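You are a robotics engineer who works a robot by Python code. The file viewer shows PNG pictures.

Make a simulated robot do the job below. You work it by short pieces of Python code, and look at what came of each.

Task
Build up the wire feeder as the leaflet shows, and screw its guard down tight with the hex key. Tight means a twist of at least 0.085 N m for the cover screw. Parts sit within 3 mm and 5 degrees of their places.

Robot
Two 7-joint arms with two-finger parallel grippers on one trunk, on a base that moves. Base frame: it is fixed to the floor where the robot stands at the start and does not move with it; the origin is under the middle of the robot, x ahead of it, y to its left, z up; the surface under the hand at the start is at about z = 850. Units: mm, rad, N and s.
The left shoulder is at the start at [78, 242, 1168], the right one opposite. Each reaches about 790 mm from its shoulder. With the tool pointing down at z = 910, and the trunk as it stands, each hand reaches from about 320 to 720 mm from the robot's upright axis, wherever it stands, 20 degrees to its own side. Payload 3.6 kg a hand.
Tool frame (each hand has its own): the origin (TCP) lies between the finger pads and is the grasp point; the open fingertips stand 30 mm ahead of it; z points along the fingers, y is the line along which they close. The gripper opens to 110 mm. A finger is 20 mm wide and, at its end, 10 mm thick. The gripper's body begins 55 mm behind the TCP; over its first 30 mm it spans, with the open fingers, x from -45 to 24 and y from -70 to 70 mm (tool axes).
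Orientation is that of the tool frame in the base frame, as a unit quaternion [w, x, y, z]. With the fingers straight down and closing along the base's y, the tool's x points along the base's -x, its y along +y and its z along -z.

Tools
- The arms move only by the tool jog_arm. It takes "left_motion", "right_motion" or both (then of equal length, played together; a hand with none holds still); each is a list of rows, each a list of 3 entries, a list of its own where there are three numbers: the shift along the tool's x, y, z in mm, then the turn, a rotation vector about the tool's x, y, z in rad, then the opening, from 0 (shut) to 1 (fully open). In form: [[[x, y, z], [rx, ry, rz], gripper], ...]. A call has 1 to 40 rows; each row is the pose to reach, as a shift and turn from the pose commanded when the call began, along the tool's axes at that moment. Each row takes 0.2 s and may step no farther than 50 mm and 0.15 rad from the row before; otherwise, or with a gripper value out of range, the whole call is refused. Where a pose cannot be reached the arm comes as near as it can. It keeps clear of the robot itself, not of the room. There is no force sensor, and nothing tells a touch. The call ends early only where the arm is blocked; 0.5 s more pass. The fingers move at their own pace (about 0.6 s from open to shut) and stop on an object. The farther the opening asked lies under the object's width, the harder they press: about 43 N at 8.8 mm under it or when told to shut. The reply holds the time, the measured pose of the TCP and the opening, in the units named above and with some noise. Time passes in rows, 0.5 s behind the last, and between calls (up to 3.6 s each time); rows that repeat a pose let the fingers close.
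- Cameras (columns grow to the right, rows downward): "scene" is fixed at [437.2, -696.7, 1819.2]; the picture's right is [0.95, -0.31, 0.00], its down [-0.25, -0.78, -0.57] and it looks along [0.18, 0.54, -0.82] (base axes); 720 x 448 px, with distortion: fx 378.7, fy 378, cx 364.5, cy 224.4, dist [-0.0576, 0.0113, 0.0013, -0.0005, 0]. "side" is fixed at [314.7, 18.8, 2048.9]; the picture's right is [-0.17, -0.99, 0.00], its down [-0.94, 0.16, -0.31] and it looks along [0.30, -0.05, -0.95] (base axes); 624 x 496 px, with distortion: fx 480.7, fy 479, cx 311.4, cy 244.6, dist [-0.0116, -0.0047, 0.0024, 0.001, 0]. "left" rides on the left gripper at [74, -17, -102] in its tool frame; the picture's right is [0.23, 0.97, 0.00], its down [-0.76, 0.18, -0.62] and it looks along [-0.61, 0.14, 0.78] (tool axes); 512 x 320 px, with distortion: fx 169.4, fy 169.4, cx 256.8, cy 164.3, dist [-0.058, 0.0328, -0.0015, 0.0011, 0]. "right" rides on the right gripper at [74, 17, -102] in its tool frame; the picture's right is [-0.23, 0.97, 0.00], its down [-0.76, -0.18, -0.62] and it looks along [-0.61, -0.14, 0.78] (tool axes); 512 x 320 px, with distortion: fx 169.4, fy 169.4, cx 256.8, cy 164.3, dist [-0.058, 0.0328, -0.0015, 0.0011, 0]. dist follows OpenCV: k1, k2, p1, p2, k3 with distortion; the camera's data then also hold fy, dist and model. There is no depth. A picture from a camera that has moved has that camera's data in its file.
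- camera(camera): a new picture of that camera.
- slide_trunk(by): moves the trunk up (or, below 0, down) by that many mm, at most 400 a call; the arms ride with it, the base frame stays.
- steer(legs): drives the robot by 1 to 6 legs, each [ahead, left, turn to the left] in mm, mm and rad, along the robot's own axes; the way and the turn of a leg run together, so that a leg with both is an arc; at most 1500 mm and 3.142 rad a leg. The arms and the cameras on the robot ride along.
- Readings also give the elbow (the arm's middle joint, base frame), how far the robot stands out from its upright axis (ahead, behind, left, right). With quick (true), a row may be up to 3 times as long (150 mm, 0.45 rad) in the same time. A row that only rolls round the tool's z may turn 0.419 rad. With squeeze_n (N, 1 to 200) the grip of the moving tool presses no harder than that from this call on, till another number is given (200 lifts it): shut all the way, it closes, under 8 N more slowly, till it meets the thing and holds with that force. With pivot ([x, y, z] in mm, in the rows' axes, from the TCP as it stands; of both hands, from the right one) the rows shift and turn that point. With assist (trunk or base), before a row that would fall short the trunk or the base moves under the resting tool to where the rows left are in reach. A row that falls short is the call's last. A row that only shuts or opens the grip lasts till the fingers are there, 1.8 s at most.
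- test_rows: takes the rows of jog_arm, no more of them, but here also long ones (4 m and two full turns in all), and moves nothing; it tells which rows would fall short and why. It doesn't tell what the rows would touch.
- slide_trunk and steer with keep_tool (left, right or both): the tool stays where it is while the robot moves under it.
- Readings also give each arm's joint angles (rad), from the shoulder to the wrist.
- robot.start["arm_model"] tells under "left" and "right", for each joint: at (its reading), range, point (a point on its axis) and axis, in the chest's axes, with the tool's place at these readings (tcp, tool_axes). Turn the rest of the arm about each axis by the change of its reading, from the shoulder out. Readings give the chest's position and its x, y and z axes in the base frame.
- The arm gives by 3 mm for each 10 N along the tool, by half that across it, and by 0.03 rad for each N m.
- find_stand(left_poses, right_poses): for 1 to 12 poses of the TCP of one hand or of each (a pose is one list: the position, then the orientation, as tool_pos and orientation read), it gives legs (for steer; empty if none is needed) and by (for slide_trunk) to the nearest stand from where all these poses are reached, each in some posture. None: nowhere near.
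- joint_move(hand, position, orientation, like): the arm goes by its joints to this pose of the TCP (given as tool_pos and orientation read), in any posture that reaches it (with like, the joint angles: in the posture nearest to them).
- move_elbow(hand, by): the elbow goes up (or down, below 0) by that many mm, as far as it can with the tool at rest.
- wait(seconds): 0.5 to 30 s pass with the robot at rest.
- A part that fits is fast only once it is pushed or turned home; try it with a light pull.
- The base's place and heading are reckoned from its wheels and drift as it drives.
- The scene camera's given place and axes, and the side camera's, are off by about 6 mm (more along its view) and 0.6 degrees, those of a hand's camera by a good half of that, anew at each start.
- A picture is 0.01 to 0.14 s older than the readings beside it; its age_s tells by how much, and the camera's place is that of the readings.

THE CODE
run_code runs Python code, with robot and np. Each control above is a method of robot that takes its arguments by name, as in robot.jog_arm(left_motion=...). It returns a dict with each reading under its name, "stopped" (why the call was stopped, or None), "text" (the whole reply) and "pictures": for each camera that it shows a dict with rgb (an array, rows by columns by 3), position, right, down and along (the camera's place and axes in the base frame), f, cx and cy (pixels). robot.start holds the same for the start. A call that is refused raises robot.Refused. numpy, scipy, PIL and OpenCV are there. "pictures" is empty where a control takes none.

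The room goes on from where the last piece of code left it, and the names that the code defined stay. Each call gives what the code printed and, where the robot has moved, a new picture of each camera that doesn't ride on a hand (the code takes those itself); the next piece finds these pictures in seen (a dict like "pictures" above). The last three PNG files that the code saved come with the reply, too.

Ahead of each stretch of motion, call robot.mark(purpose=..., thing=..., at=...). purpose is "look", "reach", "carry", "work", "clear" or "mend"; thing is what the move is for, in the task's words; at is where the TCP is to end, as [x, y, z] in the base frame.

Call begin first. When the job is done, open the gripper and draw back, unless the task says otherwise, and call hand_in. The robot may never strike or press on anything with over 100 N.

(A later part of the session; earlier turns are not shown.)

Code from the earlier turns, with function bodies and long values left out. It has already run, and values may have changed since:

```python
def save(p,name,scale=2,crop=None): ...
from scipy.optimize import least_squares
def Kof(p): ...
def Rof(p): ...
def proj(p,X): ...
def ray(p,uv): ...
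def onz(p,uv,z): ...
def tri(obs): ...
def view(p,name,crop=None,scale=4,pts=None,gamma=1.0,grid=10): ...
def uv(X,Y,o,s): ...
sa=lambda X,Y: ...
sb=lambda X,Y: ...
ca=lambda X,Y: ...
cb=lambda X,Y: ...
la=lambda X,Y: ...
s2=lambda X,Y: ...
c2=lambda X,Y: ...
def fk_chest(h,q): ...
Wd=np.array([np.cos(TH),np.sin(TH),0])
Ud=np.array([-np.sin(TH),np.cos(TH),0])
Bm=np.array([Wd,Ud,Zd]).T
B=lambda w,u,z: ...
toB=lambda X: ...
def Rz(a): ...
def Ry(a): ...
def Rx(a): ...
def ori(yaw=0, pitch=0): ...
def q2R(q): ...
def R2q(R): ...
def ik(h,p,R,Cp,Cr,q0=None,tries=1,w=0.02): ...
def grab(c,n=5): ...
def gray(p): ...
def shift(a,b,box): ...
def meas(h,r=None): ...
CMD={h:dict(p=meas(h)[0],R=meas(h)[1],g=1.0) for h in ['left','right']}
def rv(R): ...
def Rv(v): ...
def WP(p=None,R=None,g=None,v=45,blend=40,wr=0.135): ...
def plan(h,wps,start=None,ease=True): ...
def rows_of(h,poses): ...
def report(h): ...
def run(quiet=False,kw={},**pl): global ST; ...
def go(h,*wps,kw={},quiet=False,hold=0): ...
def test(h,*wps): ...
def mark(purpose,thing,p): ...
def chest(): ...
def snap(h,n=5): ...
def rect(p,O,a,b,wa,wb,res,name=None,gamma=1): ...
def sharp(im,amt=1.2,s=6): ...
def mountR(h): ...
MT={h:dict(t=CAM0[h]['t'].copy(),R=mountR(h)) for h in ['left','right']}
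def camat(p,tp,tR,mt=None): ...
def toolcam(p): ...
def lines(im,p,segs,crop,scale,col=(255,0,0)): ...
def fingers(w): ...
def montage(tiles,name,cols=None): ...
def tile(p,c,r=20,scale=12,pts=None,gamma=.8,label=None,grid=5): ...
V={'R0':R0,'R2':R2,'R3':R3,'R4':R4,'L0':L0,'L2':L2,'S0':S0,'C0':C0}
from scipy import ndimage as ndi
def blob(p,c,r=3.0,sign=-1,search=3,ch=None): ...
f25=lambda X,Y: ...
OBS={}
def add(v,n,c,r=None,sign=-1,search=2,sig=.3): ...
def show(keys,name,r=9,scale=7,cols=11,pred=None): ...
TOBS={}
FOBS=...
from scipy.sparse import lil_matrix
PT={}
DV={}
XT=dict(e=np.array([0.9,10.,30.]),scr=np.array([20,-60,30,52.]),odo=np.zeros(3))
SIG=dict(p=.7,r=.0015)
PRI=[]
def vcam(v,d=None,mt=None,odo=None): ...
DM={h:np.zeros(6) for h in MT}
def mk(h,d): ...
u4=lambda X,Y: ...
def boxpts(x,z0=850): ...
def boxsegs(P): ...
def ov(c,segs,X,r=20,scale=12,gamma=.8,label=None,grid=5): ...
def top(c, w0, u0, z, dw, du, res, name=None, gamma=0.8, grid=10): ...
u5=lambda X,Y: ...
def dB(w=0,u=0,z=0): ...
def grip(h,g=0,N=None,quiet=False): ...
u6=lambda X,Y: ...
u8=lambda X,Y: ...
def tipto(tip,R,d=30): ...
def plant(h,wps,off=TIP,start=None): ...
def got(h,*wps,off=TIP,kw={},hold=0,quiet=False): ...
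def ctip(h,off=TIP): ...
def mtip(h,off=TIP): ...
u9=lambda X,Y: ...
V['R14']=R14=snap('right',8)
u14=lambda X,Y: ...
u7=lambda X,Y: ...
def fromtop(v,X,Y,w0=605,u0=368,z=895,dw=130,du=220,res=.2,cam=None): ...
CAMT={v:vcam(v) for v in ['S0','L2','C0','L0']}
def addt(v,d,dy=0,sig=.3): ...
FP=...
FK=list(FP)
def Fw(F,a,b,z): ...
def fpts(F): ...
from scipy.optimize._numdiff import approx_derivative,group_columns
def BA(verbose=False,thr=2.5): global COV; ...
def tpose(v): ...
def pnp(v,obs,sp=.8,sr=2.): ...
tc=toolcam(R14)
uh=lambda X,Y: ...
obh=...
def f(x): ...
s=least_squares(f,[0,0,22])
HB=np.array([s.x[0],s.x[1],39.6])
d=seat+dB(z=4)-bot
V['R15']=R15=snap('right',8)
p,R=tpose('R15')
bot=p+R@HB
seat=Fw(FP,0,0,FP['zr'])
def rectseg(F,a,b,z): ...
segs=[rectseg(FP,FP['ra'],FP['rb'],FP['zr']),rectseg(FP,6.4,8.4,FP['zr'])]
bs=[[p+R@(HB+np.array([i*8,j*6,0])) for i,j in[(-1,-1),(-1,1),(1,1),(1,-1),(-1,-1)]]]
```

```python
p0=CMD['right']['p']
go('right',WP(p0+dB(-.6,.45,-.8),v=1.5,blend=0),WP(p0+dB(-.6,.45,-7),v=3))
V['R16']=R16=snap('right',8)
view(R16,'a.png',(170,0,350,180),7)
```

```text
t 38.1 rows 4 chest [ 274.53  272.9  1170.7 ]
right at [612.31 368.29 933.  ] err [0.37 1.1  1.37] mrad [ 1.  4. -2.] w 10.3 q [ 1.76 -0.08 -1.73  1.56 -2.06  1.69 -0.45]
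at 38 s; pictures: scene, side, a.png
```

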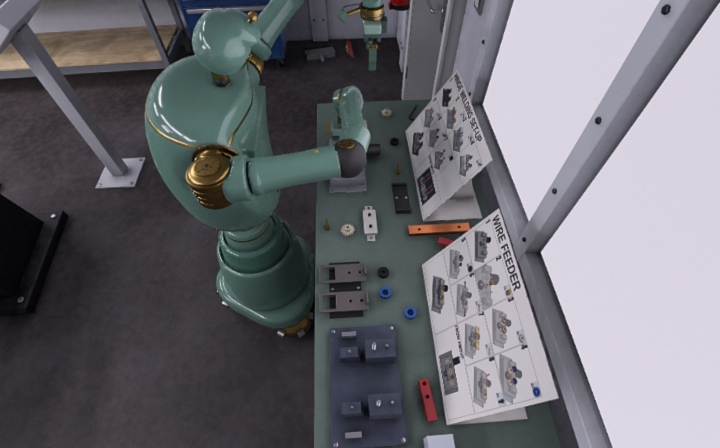

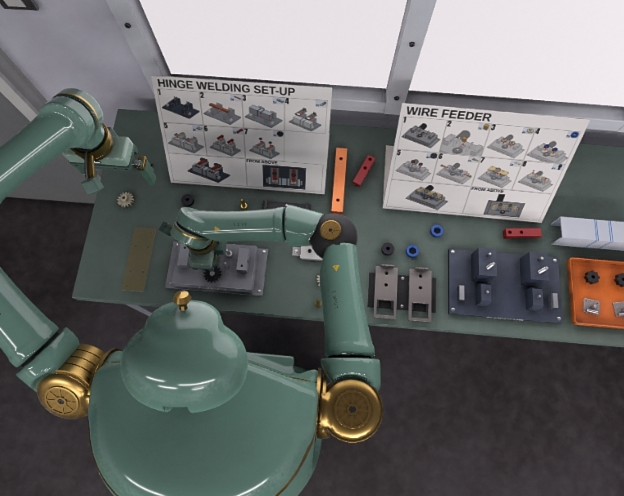

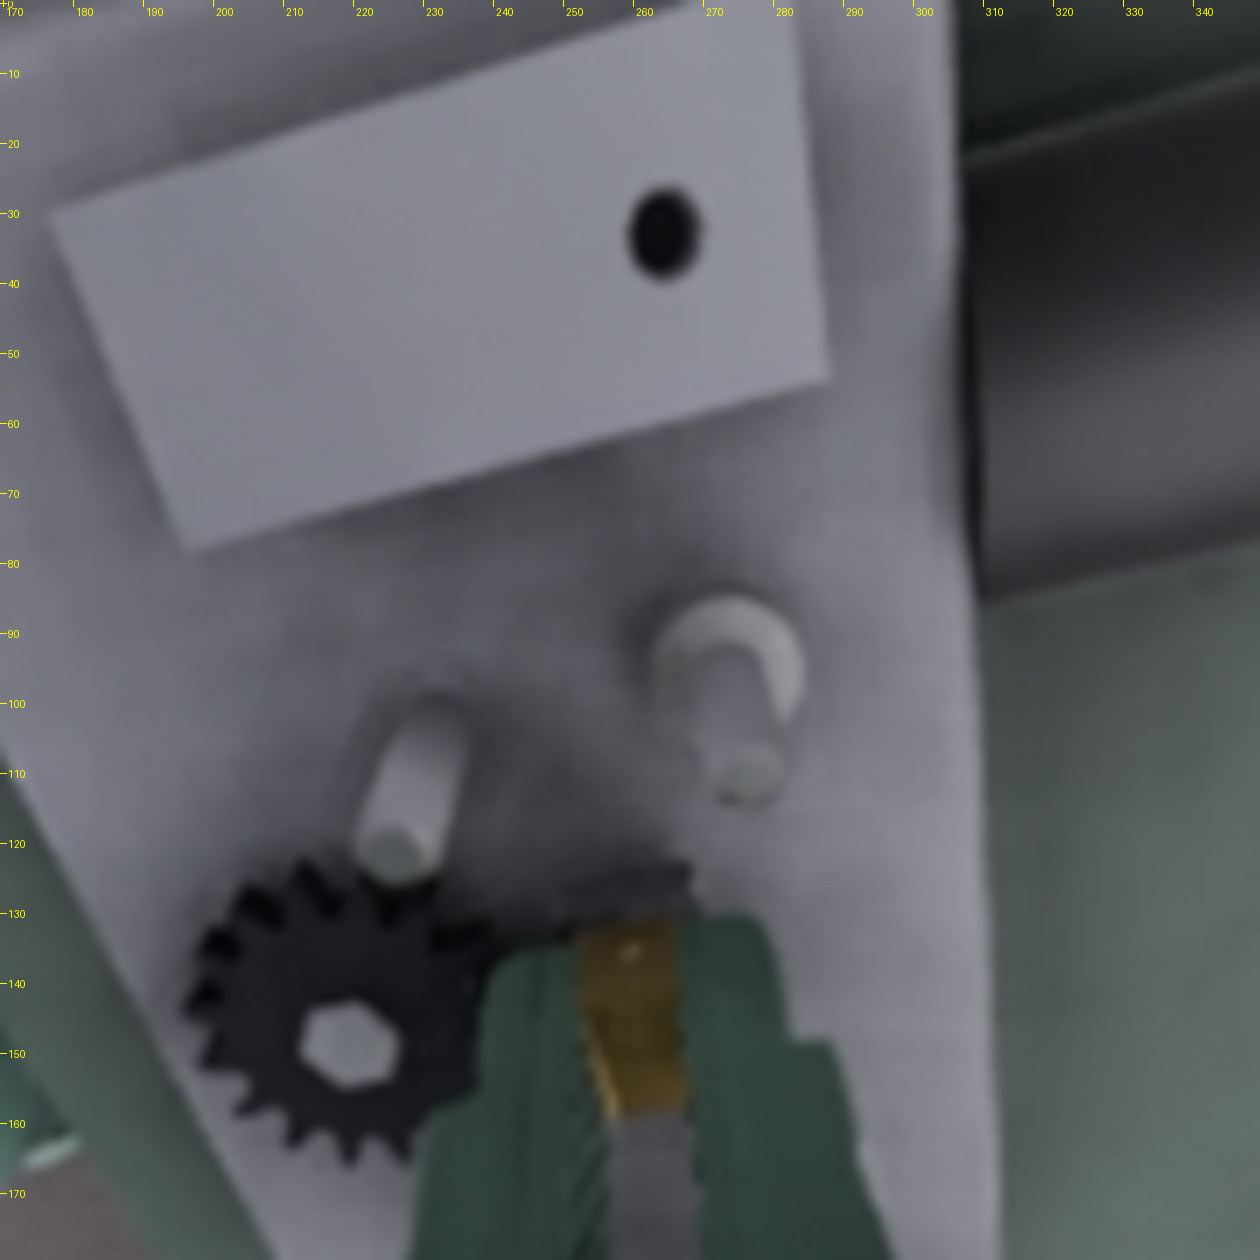

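```python
go('right',WP(CMD['right']['p']+dB(z=-7.5),v=3))
V['R17']=R17=snap('right',6)
montage([tile(R16,(260,140),35,10),tile(R17,(260,140),35,10)],'a.png',2)
```

```text
t 39.1 rows 4 chest [ 272.2   273.54 1170.  ]
right at [612.31 368.29 932.7 ] err [0.37 1.1  8.57] mrad [ 5.  4. -1.] w 10.3 q [ 1.75 -0.08 -1.73  1.56 -2.06  1.69 -0.45]
at 39 s; pictures: scene, side, a.png
```

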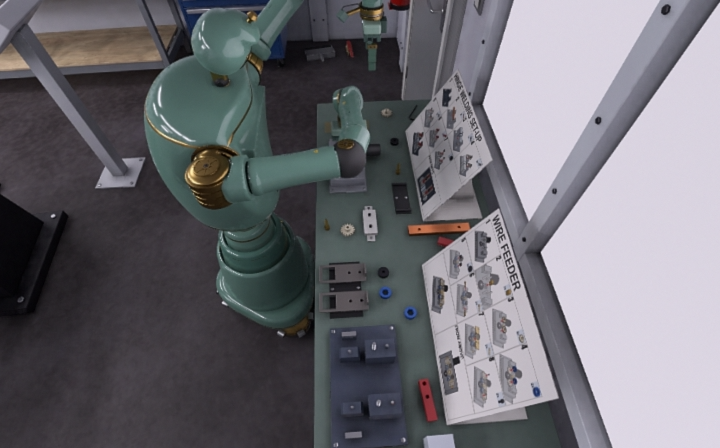

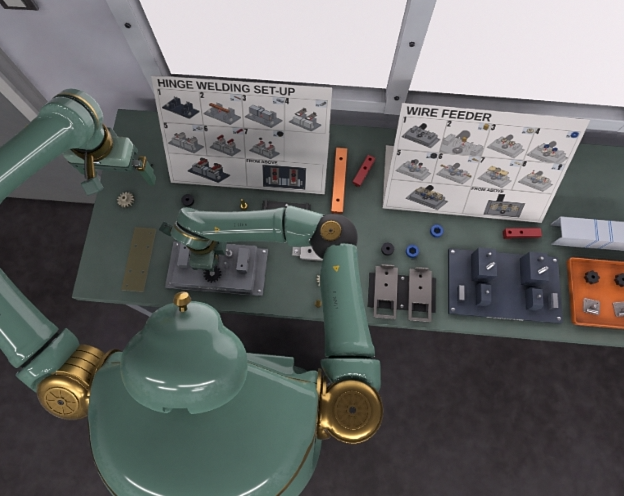

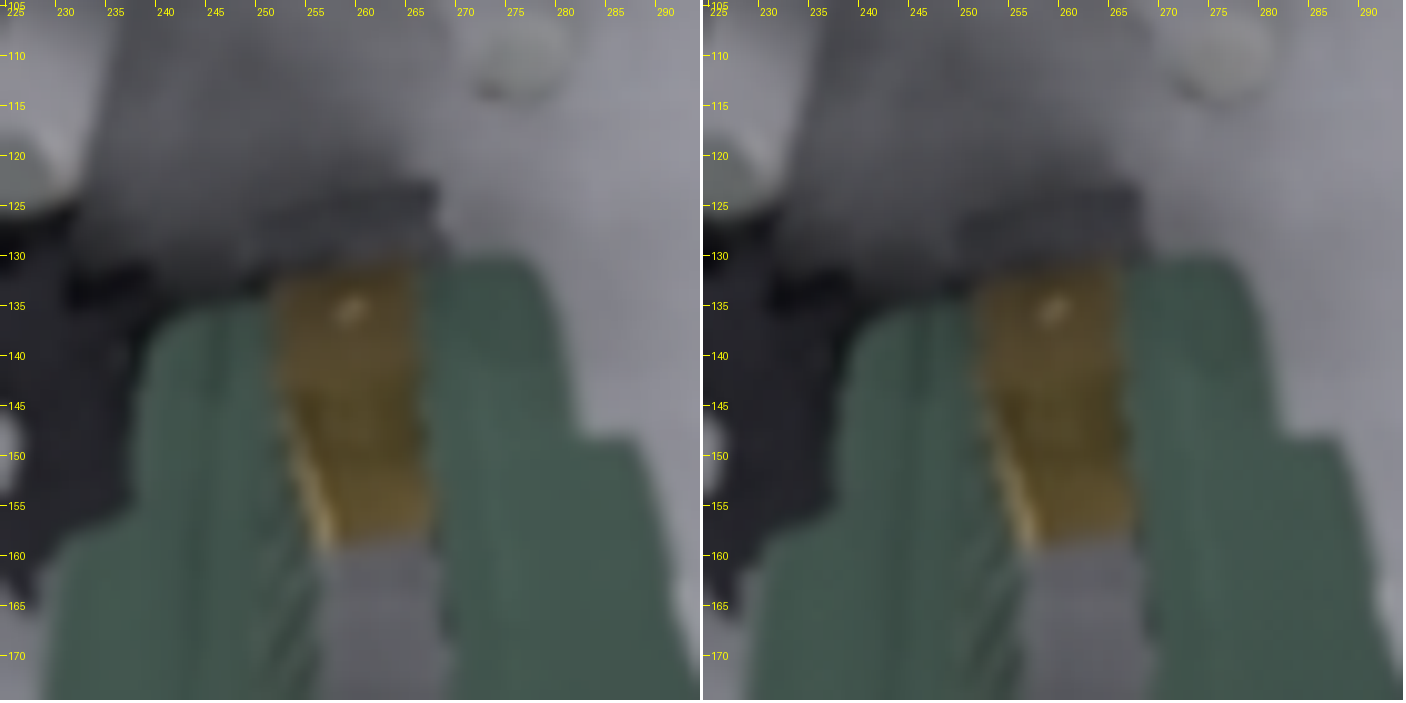

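```python
for n,c in {'bLof':(45,214),'bLir':(833,380),'bLif':(186,555),'pLr':(748,775),'pLf':(393,856),'colL':(729,668),'cap':(350,1045)}.items(): add('R16',n,u14(*c),sig=.6 if n in('pLr','colL') else .35)
add('R16','holeL',u14(664,234),8)
BA()
dg=toB(Fw(FP,FP['ca'],0,0)); g1=toB(PT['gear1']); print(dg,g1,toB(PT['gear2']))
montage([top(vcam('R14'),dg[0],dg[1],895,60,60,.12),top(vcam('R16'),dg[0],dg[1],895,60,60,.12),top(vcam('R7'),dg[0],dg[1],895,60,60,.12),
 top(vcam('R12'),g1[0],g1[1],858,60,60,.12),top(vcam('R12'),g1[0],g1[1],g1[2],60,60,.12),top(vcam('R8'),g1[0],g1[1],g1[2],60,60,.12)],'a.png',3)
g2=toB(PT['gear2'])
montage([top(vcam('L2'),g2[0],g2[1],858,60,60,.12),top(vcam('S0'),g2[0],g2[1],858,60,60,.12),top(vcam('R2'),g1[0],g1[1],858,60,60,.12)],'b.png',3)
```

```text
chi2 156.0 dof 390 L [-2.19  0.31  1.07 -5.76 -2.82 -3.56] R [-0.17 -4.41  7.88 -2.49  2.85 -3.19] sd [0.43 0.26 0.59 1.23 1.86 1.4  0.41 0.22 0.57 1.16 1.67 1.35] [ 0.77  9.65 30.12]
w=612.40(0.32) u=368.34(0.39) yaw=0.13(0.09) zt=887.61(1.20) zb=914.64(0.73) zp=924.67(0.75) bi=60.80(0.15) bo=85.07(0.19) ah=28.26(0.11) ha=16.94(0.12) hb=73.06(0.17) pf=-16.69(0.18) pr=16.54(0.13) pb=33.98(0.13) zr=897.47(0.83) ra=8.98(0.14) rb=11.00(0.15) ca=-38.69(0.23) zc=898.66(0.79) zcol=895.25(1.01) tf=-69.24(0.76) tr=44.79(0.42) tb=99.19(0.42) zw=903.99(1.30)
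C0 [-0.45 -4.85 -4.74] [ 5.09 -6.63 -3.31] n 29 rms 0.20 [('pLr', [-0.0, -0.8])]
[573.71 368.26   0.  ] [592.76  89.62 870.09] [764.62 640.09 873.4 ]
at 39 s; pictures: a.png, b.png
```

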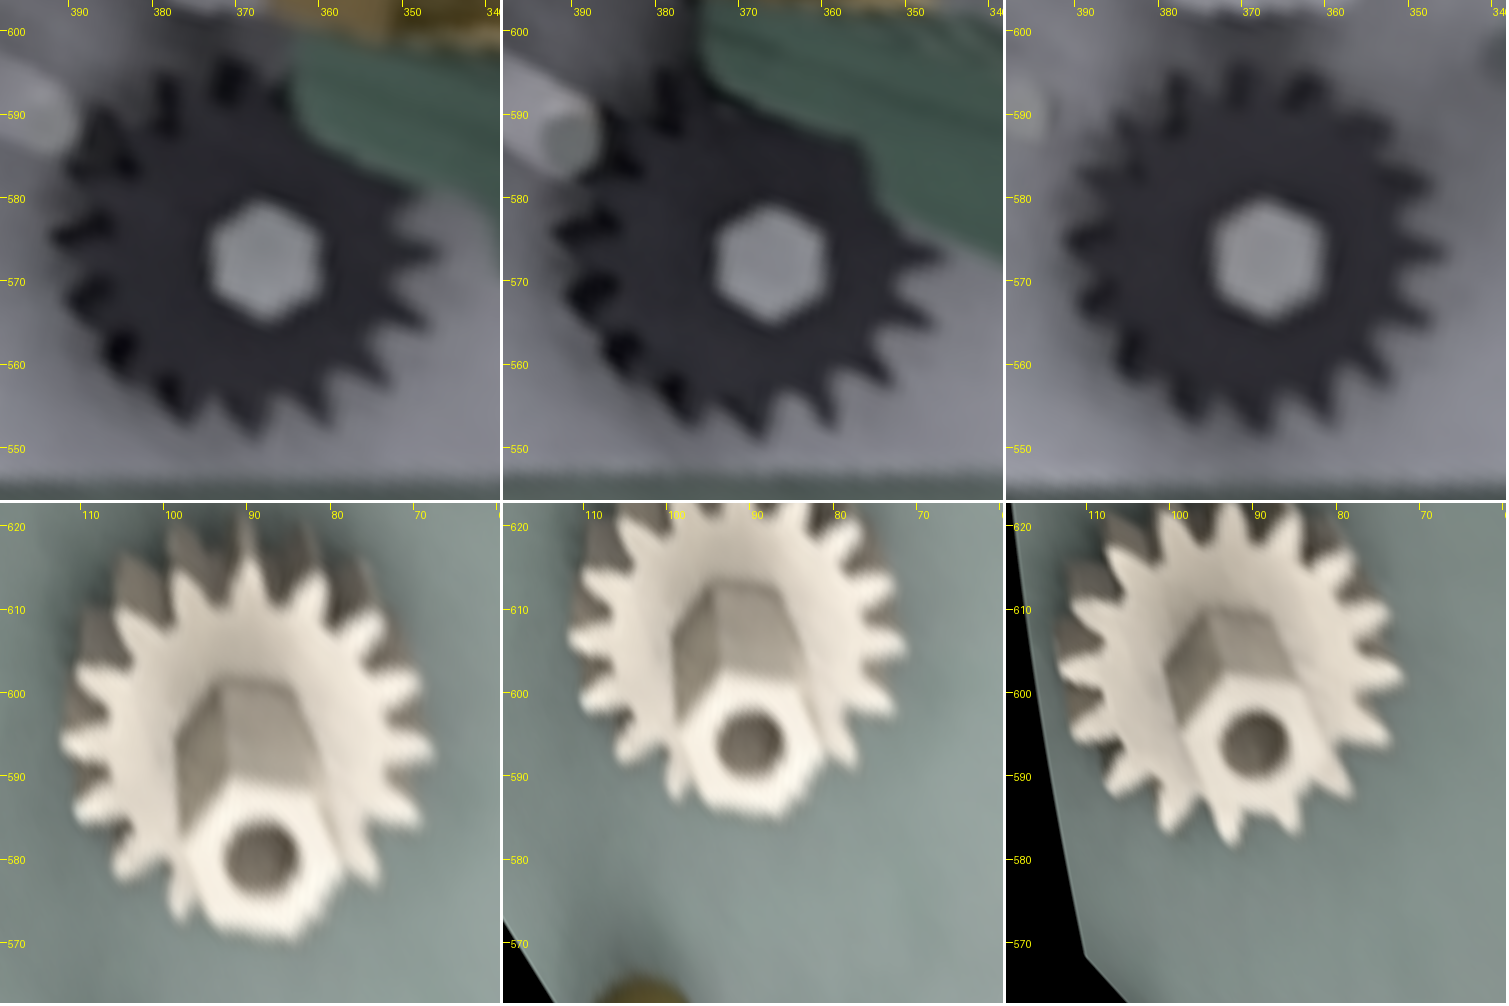

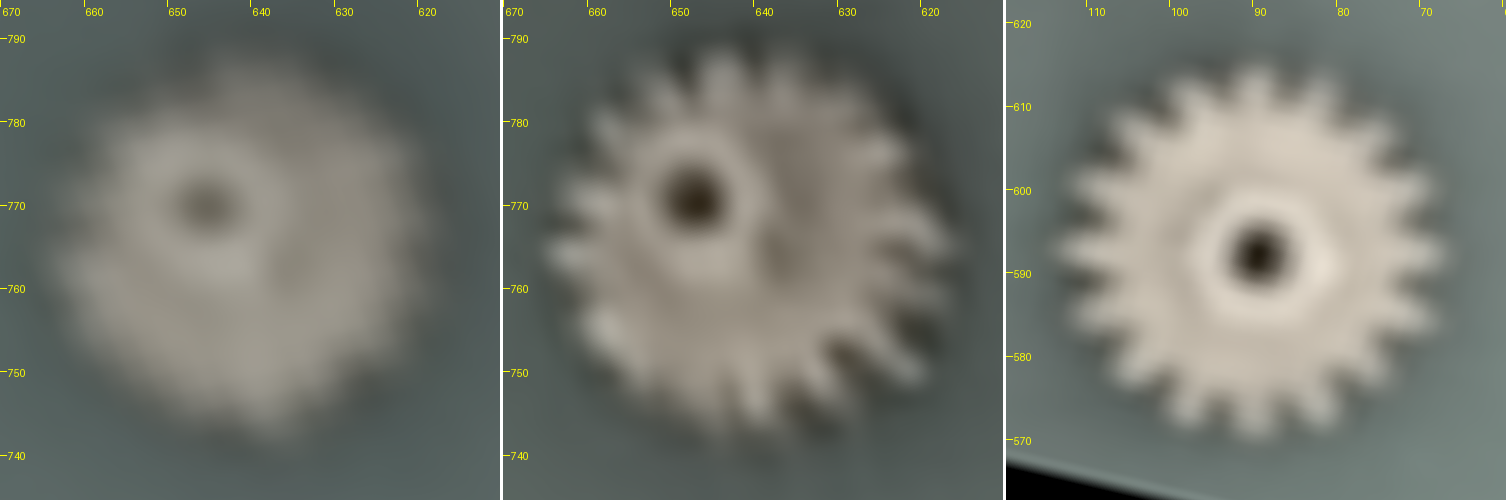

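```python
def hold(h,n=1,**ch):
    c=dict(CMD[h]); c.update(ch); return [c]*n
def seq(h,*parts):
    """parts: lists of waypoints or ('g',value,rows); returns one pose list"""
    c=dict(CMD[h]); out=[]
    for pt in parts:
        if isinstance(pt,tuple): c=dict(c,g=pt[1]); out+=[c]*pt[2]
        else: out+=plan(h,pt,c); c=dict(out[-1])
    return out
p0=CMD['right']['p']
mark("clear","centre guide",p0+dB(z=55))
run(right=seq('right',[WP(p0+dB(z=6.3),v=7)],('g',0.19,2),[WP(p0+dB(z=50),v=30)]))
V['R18']=R18=snap('right',6)
mark("reach","gear",B(593,90,890))
go('right',WP(B(605,330,995),blend=30),WP(B(594,110,965),ori(-42),0.3,blend=50),WP(B(592.8,88.7,915),ori(-36.5),0.3,v=30))
V['R19']=R19=snap('right',8)
view(R18,'a.png',(170,0,350,180),5)
view(R19,'b.png',None,2.5,grid=50)
montage([top(vcam('R19'),g1[0],g1[1],857.5,60,60,.1),top(vcam('R19'),g1[0],g1[1],870,60,60,.1)],'c.png',2)
```

```text
t 40.9 rows 6 chest [ 273.97  273.07 1169.1 ]
right at [611.95 367.68 973.7 ] err [ 0.01  0.49 -0.43] mrad [ 4.  5. -1.] w 20.6 q [ 1.84 -0.07 -1.68  1.58 -2.    1.75 -0.48]
t 43.4 rows 10 chest [ 274.94  272.5  1170.8 ]
right at [592.37  89.42 914.  ] err [-0.43  0.72 -1.  ] mrad [3. 4. 3.] w 32.5 q [ 1.89  0.81 -1.98  2.25 -2.12  1.51 -1.52]
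at 43 s; pictures: scene, side, a.png, b.png, c.png
```

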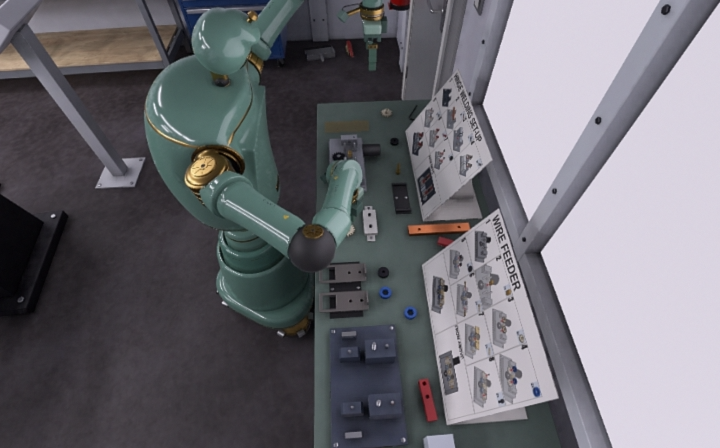

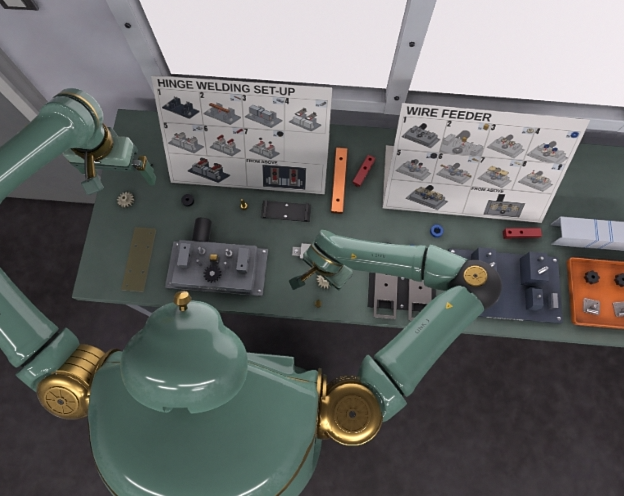

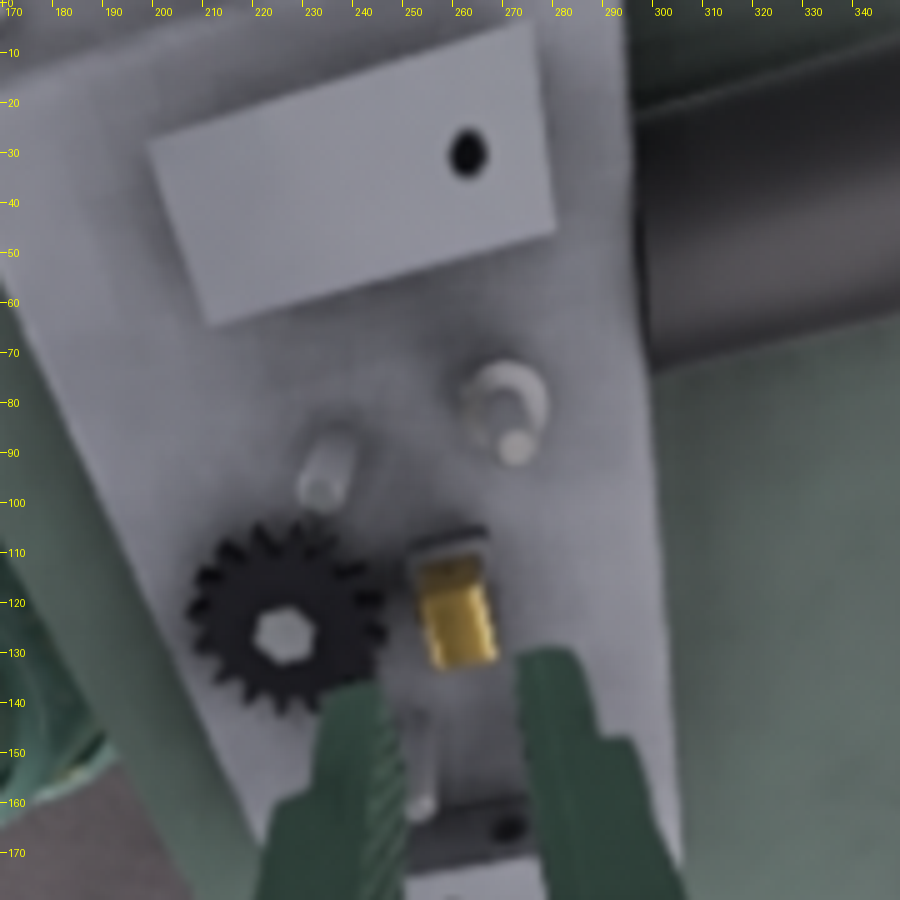

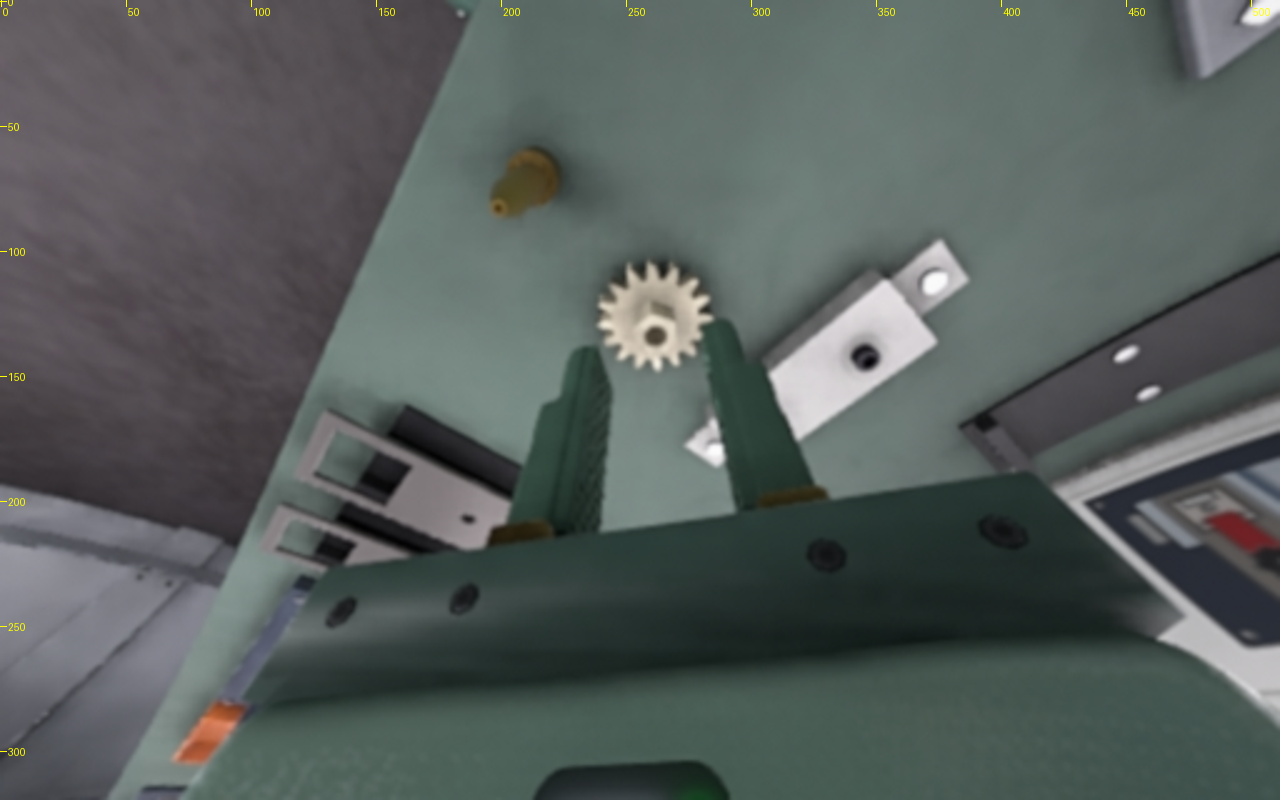

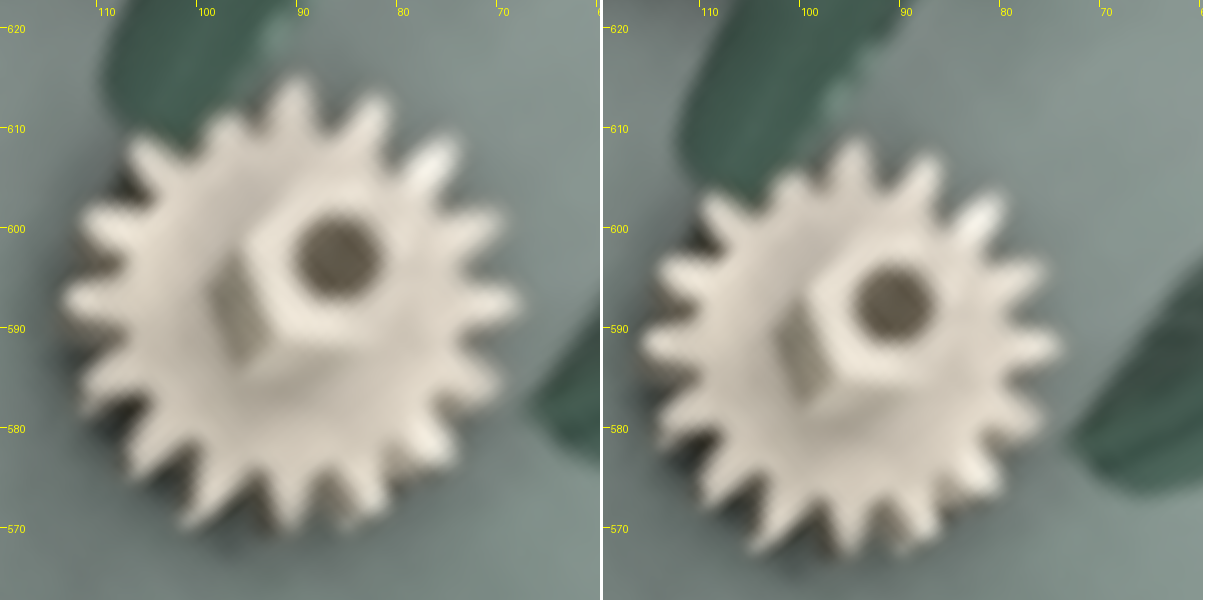

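```python
add('R19','gear1',f25(655,335),7,sig=.4); add('R19','hA1',f25(468,519),4); add('R19','scrL',f25(865,357),8,sig=.6)
go('right',WP(CMD['right']['p']+dB(.2,1.0,-25.3),g=0.24,v=12))
grip('right',0)
V['R20']=R20=snap('right',8)
tile(R20,(260,140),35,14).save('a.png')
```

```text
t 44.4 rows 4 chest [ 274.87  272.37 1170.7 ]
right at [593.3   91.83 890.4 ] err [0.3  2.13 0.7 ] mrad [3. 4. 6.] w 26.7 q [ 1.83  0.79 -2.    2.22 -2.16  1.47 -1.5 ]
t 45.0 rows 1 chest [ 274.85  272.47 1170.8 ]
right at [593.14  90.45 890.2 ] err [0.14 0.75 0.5 ] mrad [ 3.  4. -3.] w 15.1 q [ 1.83  0.8  -2.    2.22 -2.16  1.47 -1.49]
at 45 s; pictures: scene, side, a.png
```

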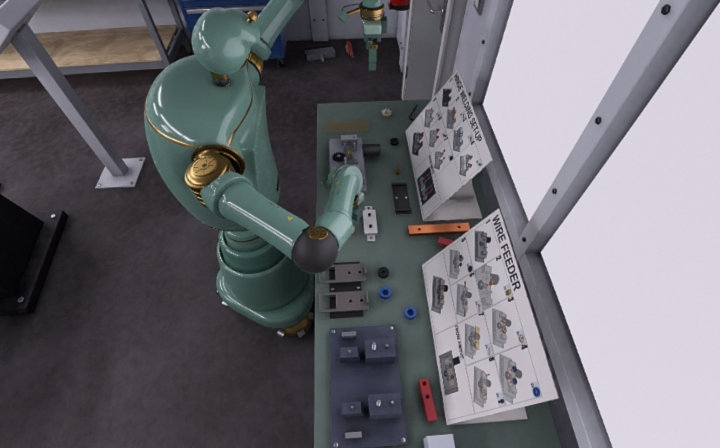

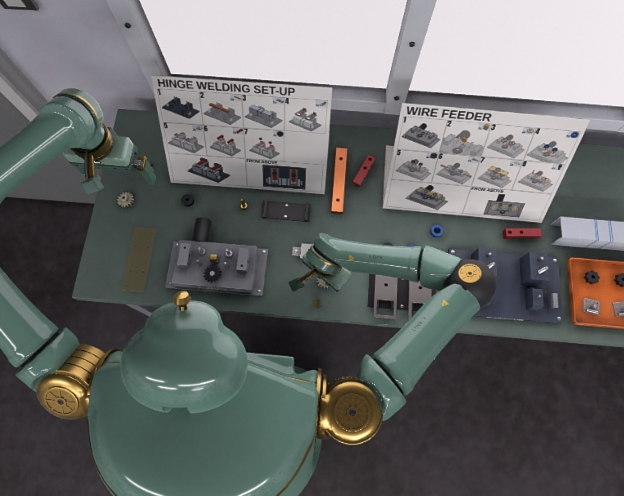

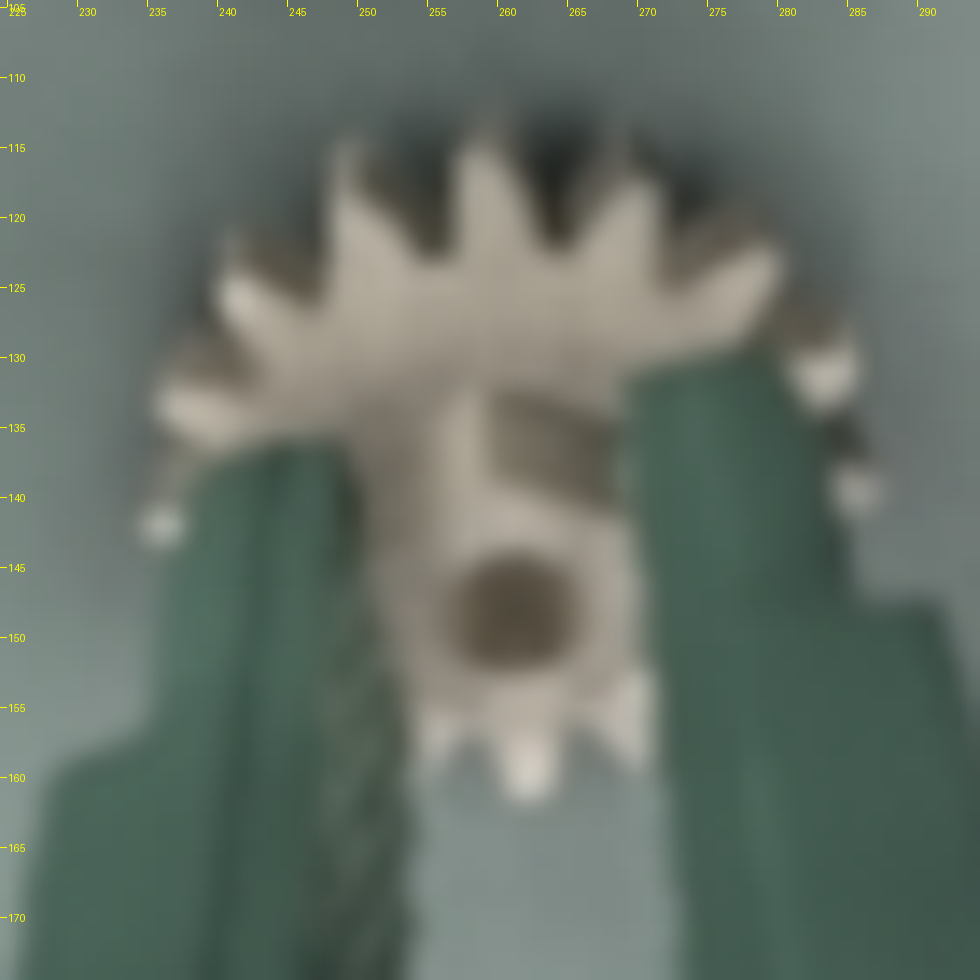

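```python
def ontool(p,q,z):
    tc=toolcam(p); d=ray(tc,q); return tc['position']+d*(z-tc['position'][2])/d[2]
def toothphase(c,centre,ax,ay,r0=19.5,r1=21.5,mask=None):
    an=np.arange(0,360,1.); g=gray(c); vals=[]
    for r in np.linspace(r0,r1,3):
        q=proj(c,centre+r*(np.cos(np.radians(an))[:,None]*ax+np.sin(np.radians(an))[:,None]*ay)); vals.append(ndi.map_coordinates(g,[q[:,1],q[:,0]],order=1))
    v=np.mean(vals,0); v=v-ndi.uniform_filter1d(v,23,mode='wrap'); m=np.ones(360,bool) if mask is None else mask(an)
    z=(v*np.exp(1j*16*np.radians(an)))[m].sum()/m.sum(); return np.degrees(np.angle(z))/16,abs(z)
hq=blob(R20,(261.2,148.2),7,-1,1); zt_=R20['tp'][2]-870; hb=ontool(R20,hq,zt_); print('bore in tool',hb)
ex,ey,ez=np.eye(3)
ph=toothphase(toolcam(R20),hb+[0,0,12.5],ex,ey,mask=lambda a:(a<50)|(a>310)); print('phase in tool',ph)
print('phase world R19',toothphase(vcam('R19'),onz(vcam('R19'),OBS[('R19','gear1')][0],870)-[0,0,12.5],Wd,Ud))
for v in ['R7','R14','R16']:
    c=dict(vcam(v)); c['rgb']=255-c['rgb']; print('drive',toothphase(c,Fw(FP,FP['ca'],0,894.5),Wd,Ud,mask=lambda a:(a>190)&(a<280)),toothphase(c,Fw(FP,FP['ca'],0,894.5),Wd,Ud,mask=lambda a:(a>240)&(a<285)))
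# tool angle t (about tool z, from x) shows in the bench at 180+yaw-t
cands=[(9.55+22.5*k-180+ph[0]) for k in range(4,10)]; print(cands)
HG=hb+[0,0,20]
yw=min(cands,key=lambda y:abs(y+30)); Rg=ori(yw); pin=PT['pRf']
mark("carry","gear",pin-Rg@HG-dB(z=37))
p0=CMD['right']['p']; pt=pin-Rg@HG
go('right',WP(p0+dB(z=60),v=25,blend=35),WP(pt+dB(0,-70,32),Rg,blend=50,v=40),WP(pt+dB(0,-.5,22),blend=10,v=25),WP(pt+dB(0,-.5,7),v=10))
V['R21']=R21=snap('right',8)
view(R21,'a.png',None,2.5,grid=50)
def circ(c,r,ax=Wd,ay=Ud,n=40): a=np.linspace(0,2*np.pi,n); return c+r*(np.cos(a)[:,None]*ax+np.sin(a)[:,None]*ay)
def fsegs(F=FP):
    S=[]
    for s_ in 'LR':
        S.append([PT['b'+s_+k] for k in['if','ir','or','of','if']]); S+= [circ(PT['hole'+s_],2.2),circ(PT['p'+s_+'f'],3.3),circ(PT['p'+s_+'r'],3.3),circ(PT['col'+s_],7.5)]
    S+=[circ(PT['cap'],6.5),[PT[k] for k in['topLf','topLr','topRr','topRf','topLf']]]; return S
def fov(v,name,crop,scale,extra=[],gamma=.8): lines(view(V[v],None,crop,scale,None,gamma),vcam(v),fsegs()+list(extra),crop,scale).save(name)
fov('R21','b.png',(170,20,400,210),6)
```

```text
bore in tool [ 0.93 -0.79 20.2 ]
phase in tool (np.float64(10.541596315617731), np.float64(22.320563253790258))
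phase world R19 (np.float64(-0.48487915287268735), np.float64(26.570697853779276))
drive (np.float64(-0.04955388841681903), np.float64(11.319022121494584)) (np.float64(-0.9816624188300793), np.float64(10.845760285560448))
drive (np.float64(-0.056369430422843377), np.float64(11.623613858372405)) (np.float64(-1.3365991809057902), np.float64(11.266448348784335))
drive (np.float64(0.22129177630660646), np.float64(13.524440784845828)) (np.float64(-1.8853605742897883), np.float64(11.63183866668683))
[np.float64(-69.90840368438228), np.float64(-47.40840368438227), np.float64(-24.908403684382257), np.float64(-2.4084036843822574), np.float64(20.091596315617743), np.float64(42.59159631561774)]
t 48.0 rows 12 chest [ 274.92  272.59 1170.7 ]
right at [595.92 336.17 971.  ] err [-1.03  2.02 -0.87] mrad [ 0.  0. -0.] w 15.1 q [ 1.92  0.02 -1.76  1.75 -1.91  1.62 -1.5 ]
at 48 s; pictures: scene, side, a.png, b.png
```

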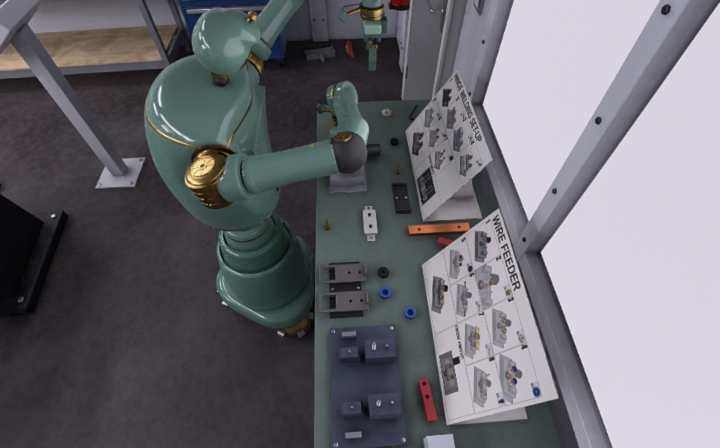

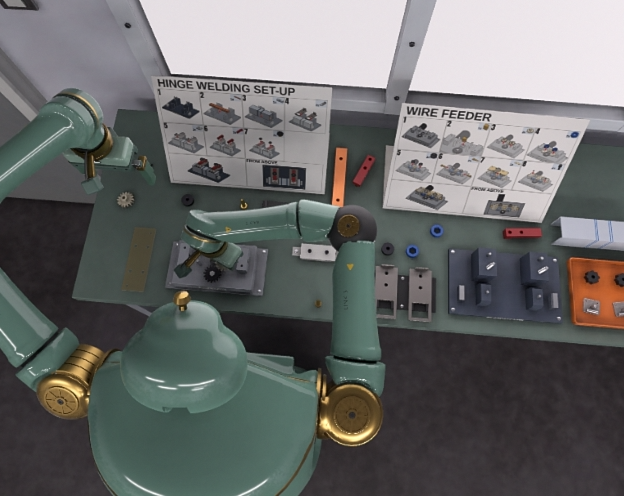

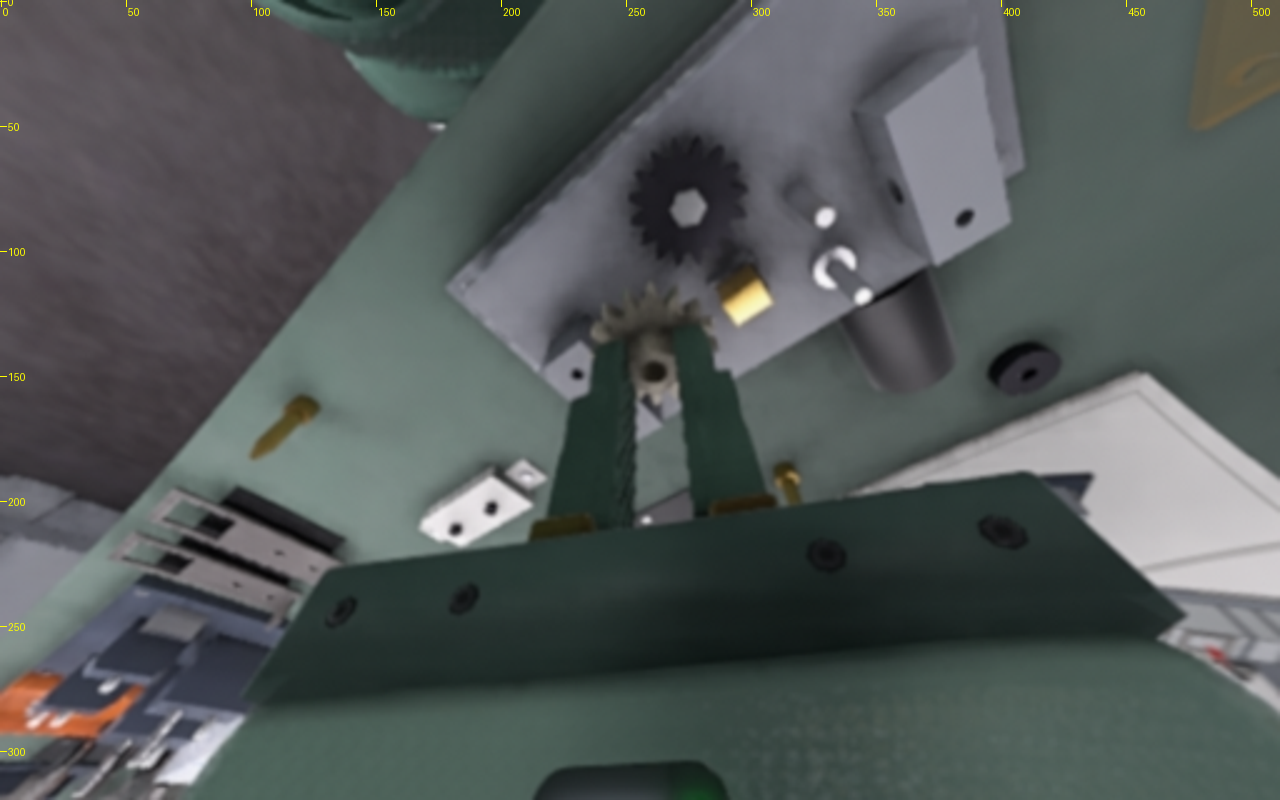

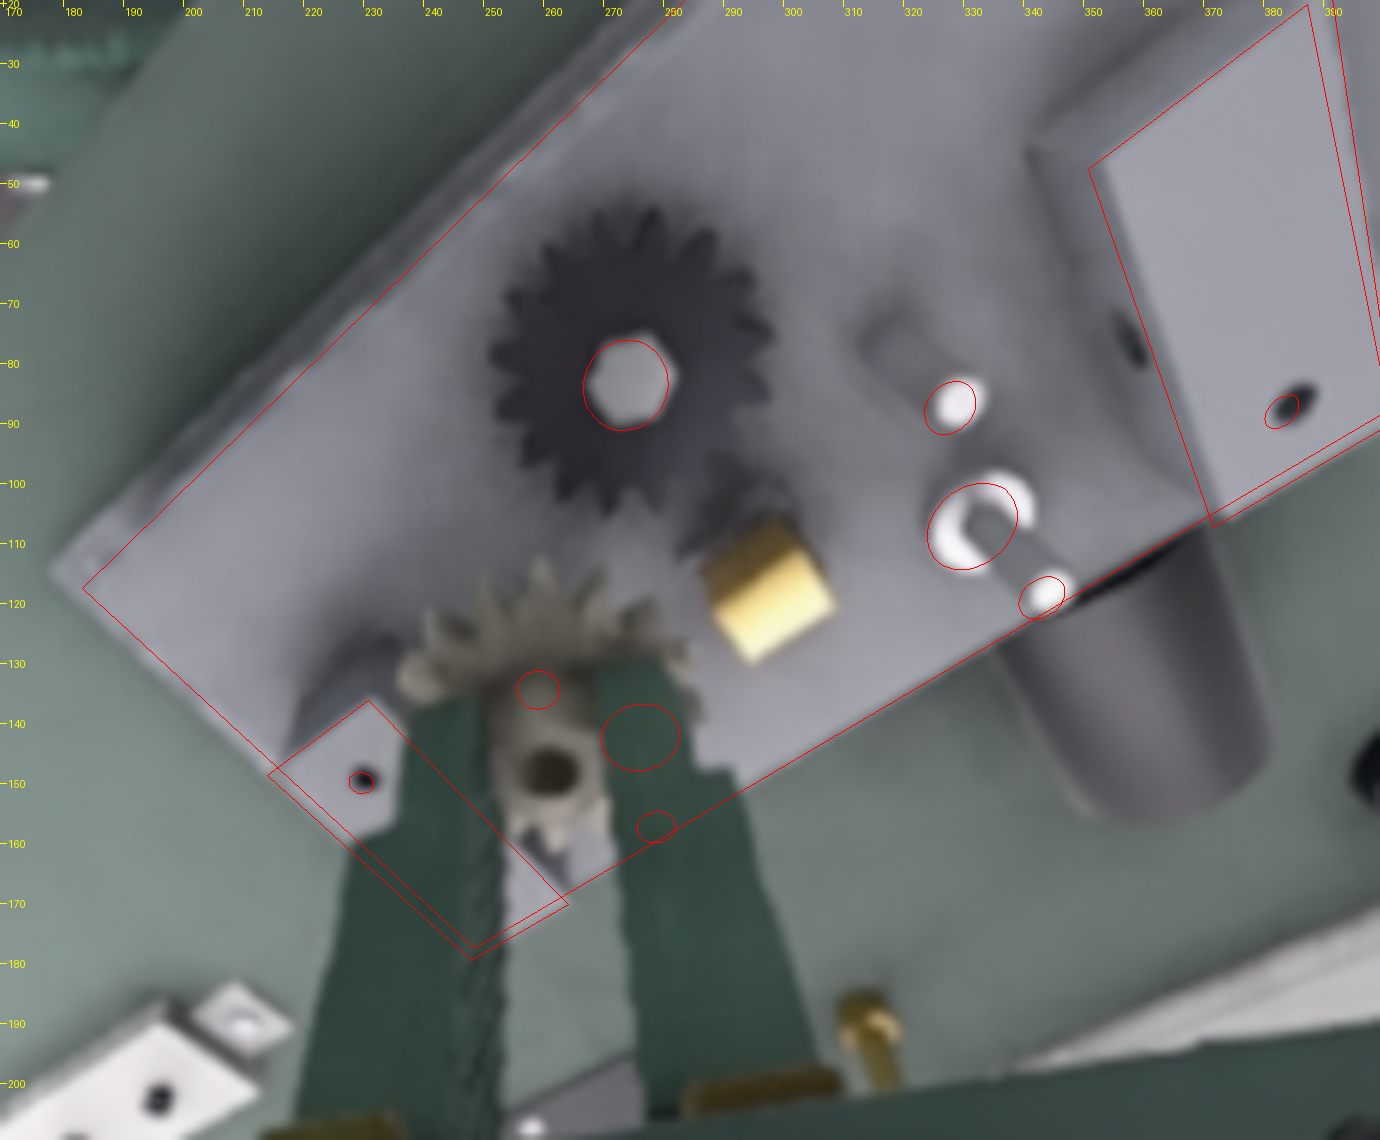

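```python
u21=lambda X,Y:uv(X,Y,(170,20),6)
add('R21','holeL',u21(1297,402),5.5); add('R21','holeR',u21(366,778),4); add('R21','pLf',u21(959,402),6,sign=1,sig=.35); add('R21','pLr',u21(1049,593),5.5,sign=1,sig=.35)
for n,c in {'cap':(634,379),'colL':(980,523),'bLif':(1102,163),'bLir':(1219,519),'bRof':(272,773),'wLi':(1130,339)}.items(): add('R21',n,u21(*c),sig=.45)
add('R21','bLof',f25(975,44),sig=.5); add('R21','bLor',f25(1012,222),sig=.5); add('R21','black2',f25(1029,374),4.5); add('R21','scrL',f25(491,508),4.5,sig=.5); add('R21','scrR',f25(455,529),4.5,sig=.5); add('R21','hA1',f25(279,552),3,sig=.4)
u18=lambda X,Y:uv(X,Y,(170,0),5)
for n,c in {'bLof':(146,146),'bLor':(531,19),'bLir':(557,230),'bLif':(209,327),'pLr':(516,447),'pLf':(320,494),'colL':(505,405),'cap':(285,635),'pRf':(421,806),'wRi':(508,829)}.items(): add('R18',n,u18(*c),sig=.5)
add('R18','holeL',u18(467,153),6.5)
BA()
hq=blob(R21,(261.2,148.2),7,-1,1); hb=ontool(R21,hq,20.2); print('bore',hq,hb); HG=hb+[0,0,20]
print(toothphase(toolcam(R21),hb+[0,0,12.5],ex,ey,mask=lambda a:(a<50)|(a>310)))
p,R=tpose('R21'); print('corr',toB(DV['R21'][:3]),toB(DV['R21'][3:]),'d',toB(PT['pRf']-(p+R@HG)))
fov('R21','b.png',(170,20,400,210),6)
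```

```text
chi2 189.9 dof 450 L [-2.04  0.25  0.94 -5.99 -3.38 -3.45] R [-0.02 -4.26  7.8  -1.73  2.03 -2.22] sd [0.39 0.24 0.57 1.2  1.8  1.38 0.37 0.2  0.56 1.07 1.55 1.23] [ 0.82  9.66 30.07]
w=612.38(0.27) u=368.63(0.34) yaw=0.11(0.08) zt=887.67(1.17) zb=914.71(0.66) zp=924.69(0.67) bi=60.83(0.14) bo=85.08(0.18) ah=28.23(0.09) ha=16.97(0.10) hb=73.09(0.16) pf=-16.59(0.15) pr=16.56(0.12) pb=34.01(0.11) zr=897.52(0.79) ra=8.98(0.14) rb=11.01(0.15) ca=-38.71(0.19) zc=898.69(0.73) zcol=895.32(0.86) tf=-69.24(0.77) tr=44.78(0.42) tb=99.23(0.42) zw=903.46(0.85)
C0 [-0.67 -4.81 -3.94] [ 4.74 -6.38 -3.81] n 29 rms 0.20 [('pLr', [-0.1, -0.8])]
bore [260.45 147.97] [ 1.23 -0.7  20.2 ]
(np.float64(-9.369701211550128), np.float64(4.473906304293508))
corr [ 0.17 -1.05 -0.18] [-1.07 -0.5  -1.12] d [ 1.15 -0.38 -5.93]
at 48 s; pictures: b.png
```

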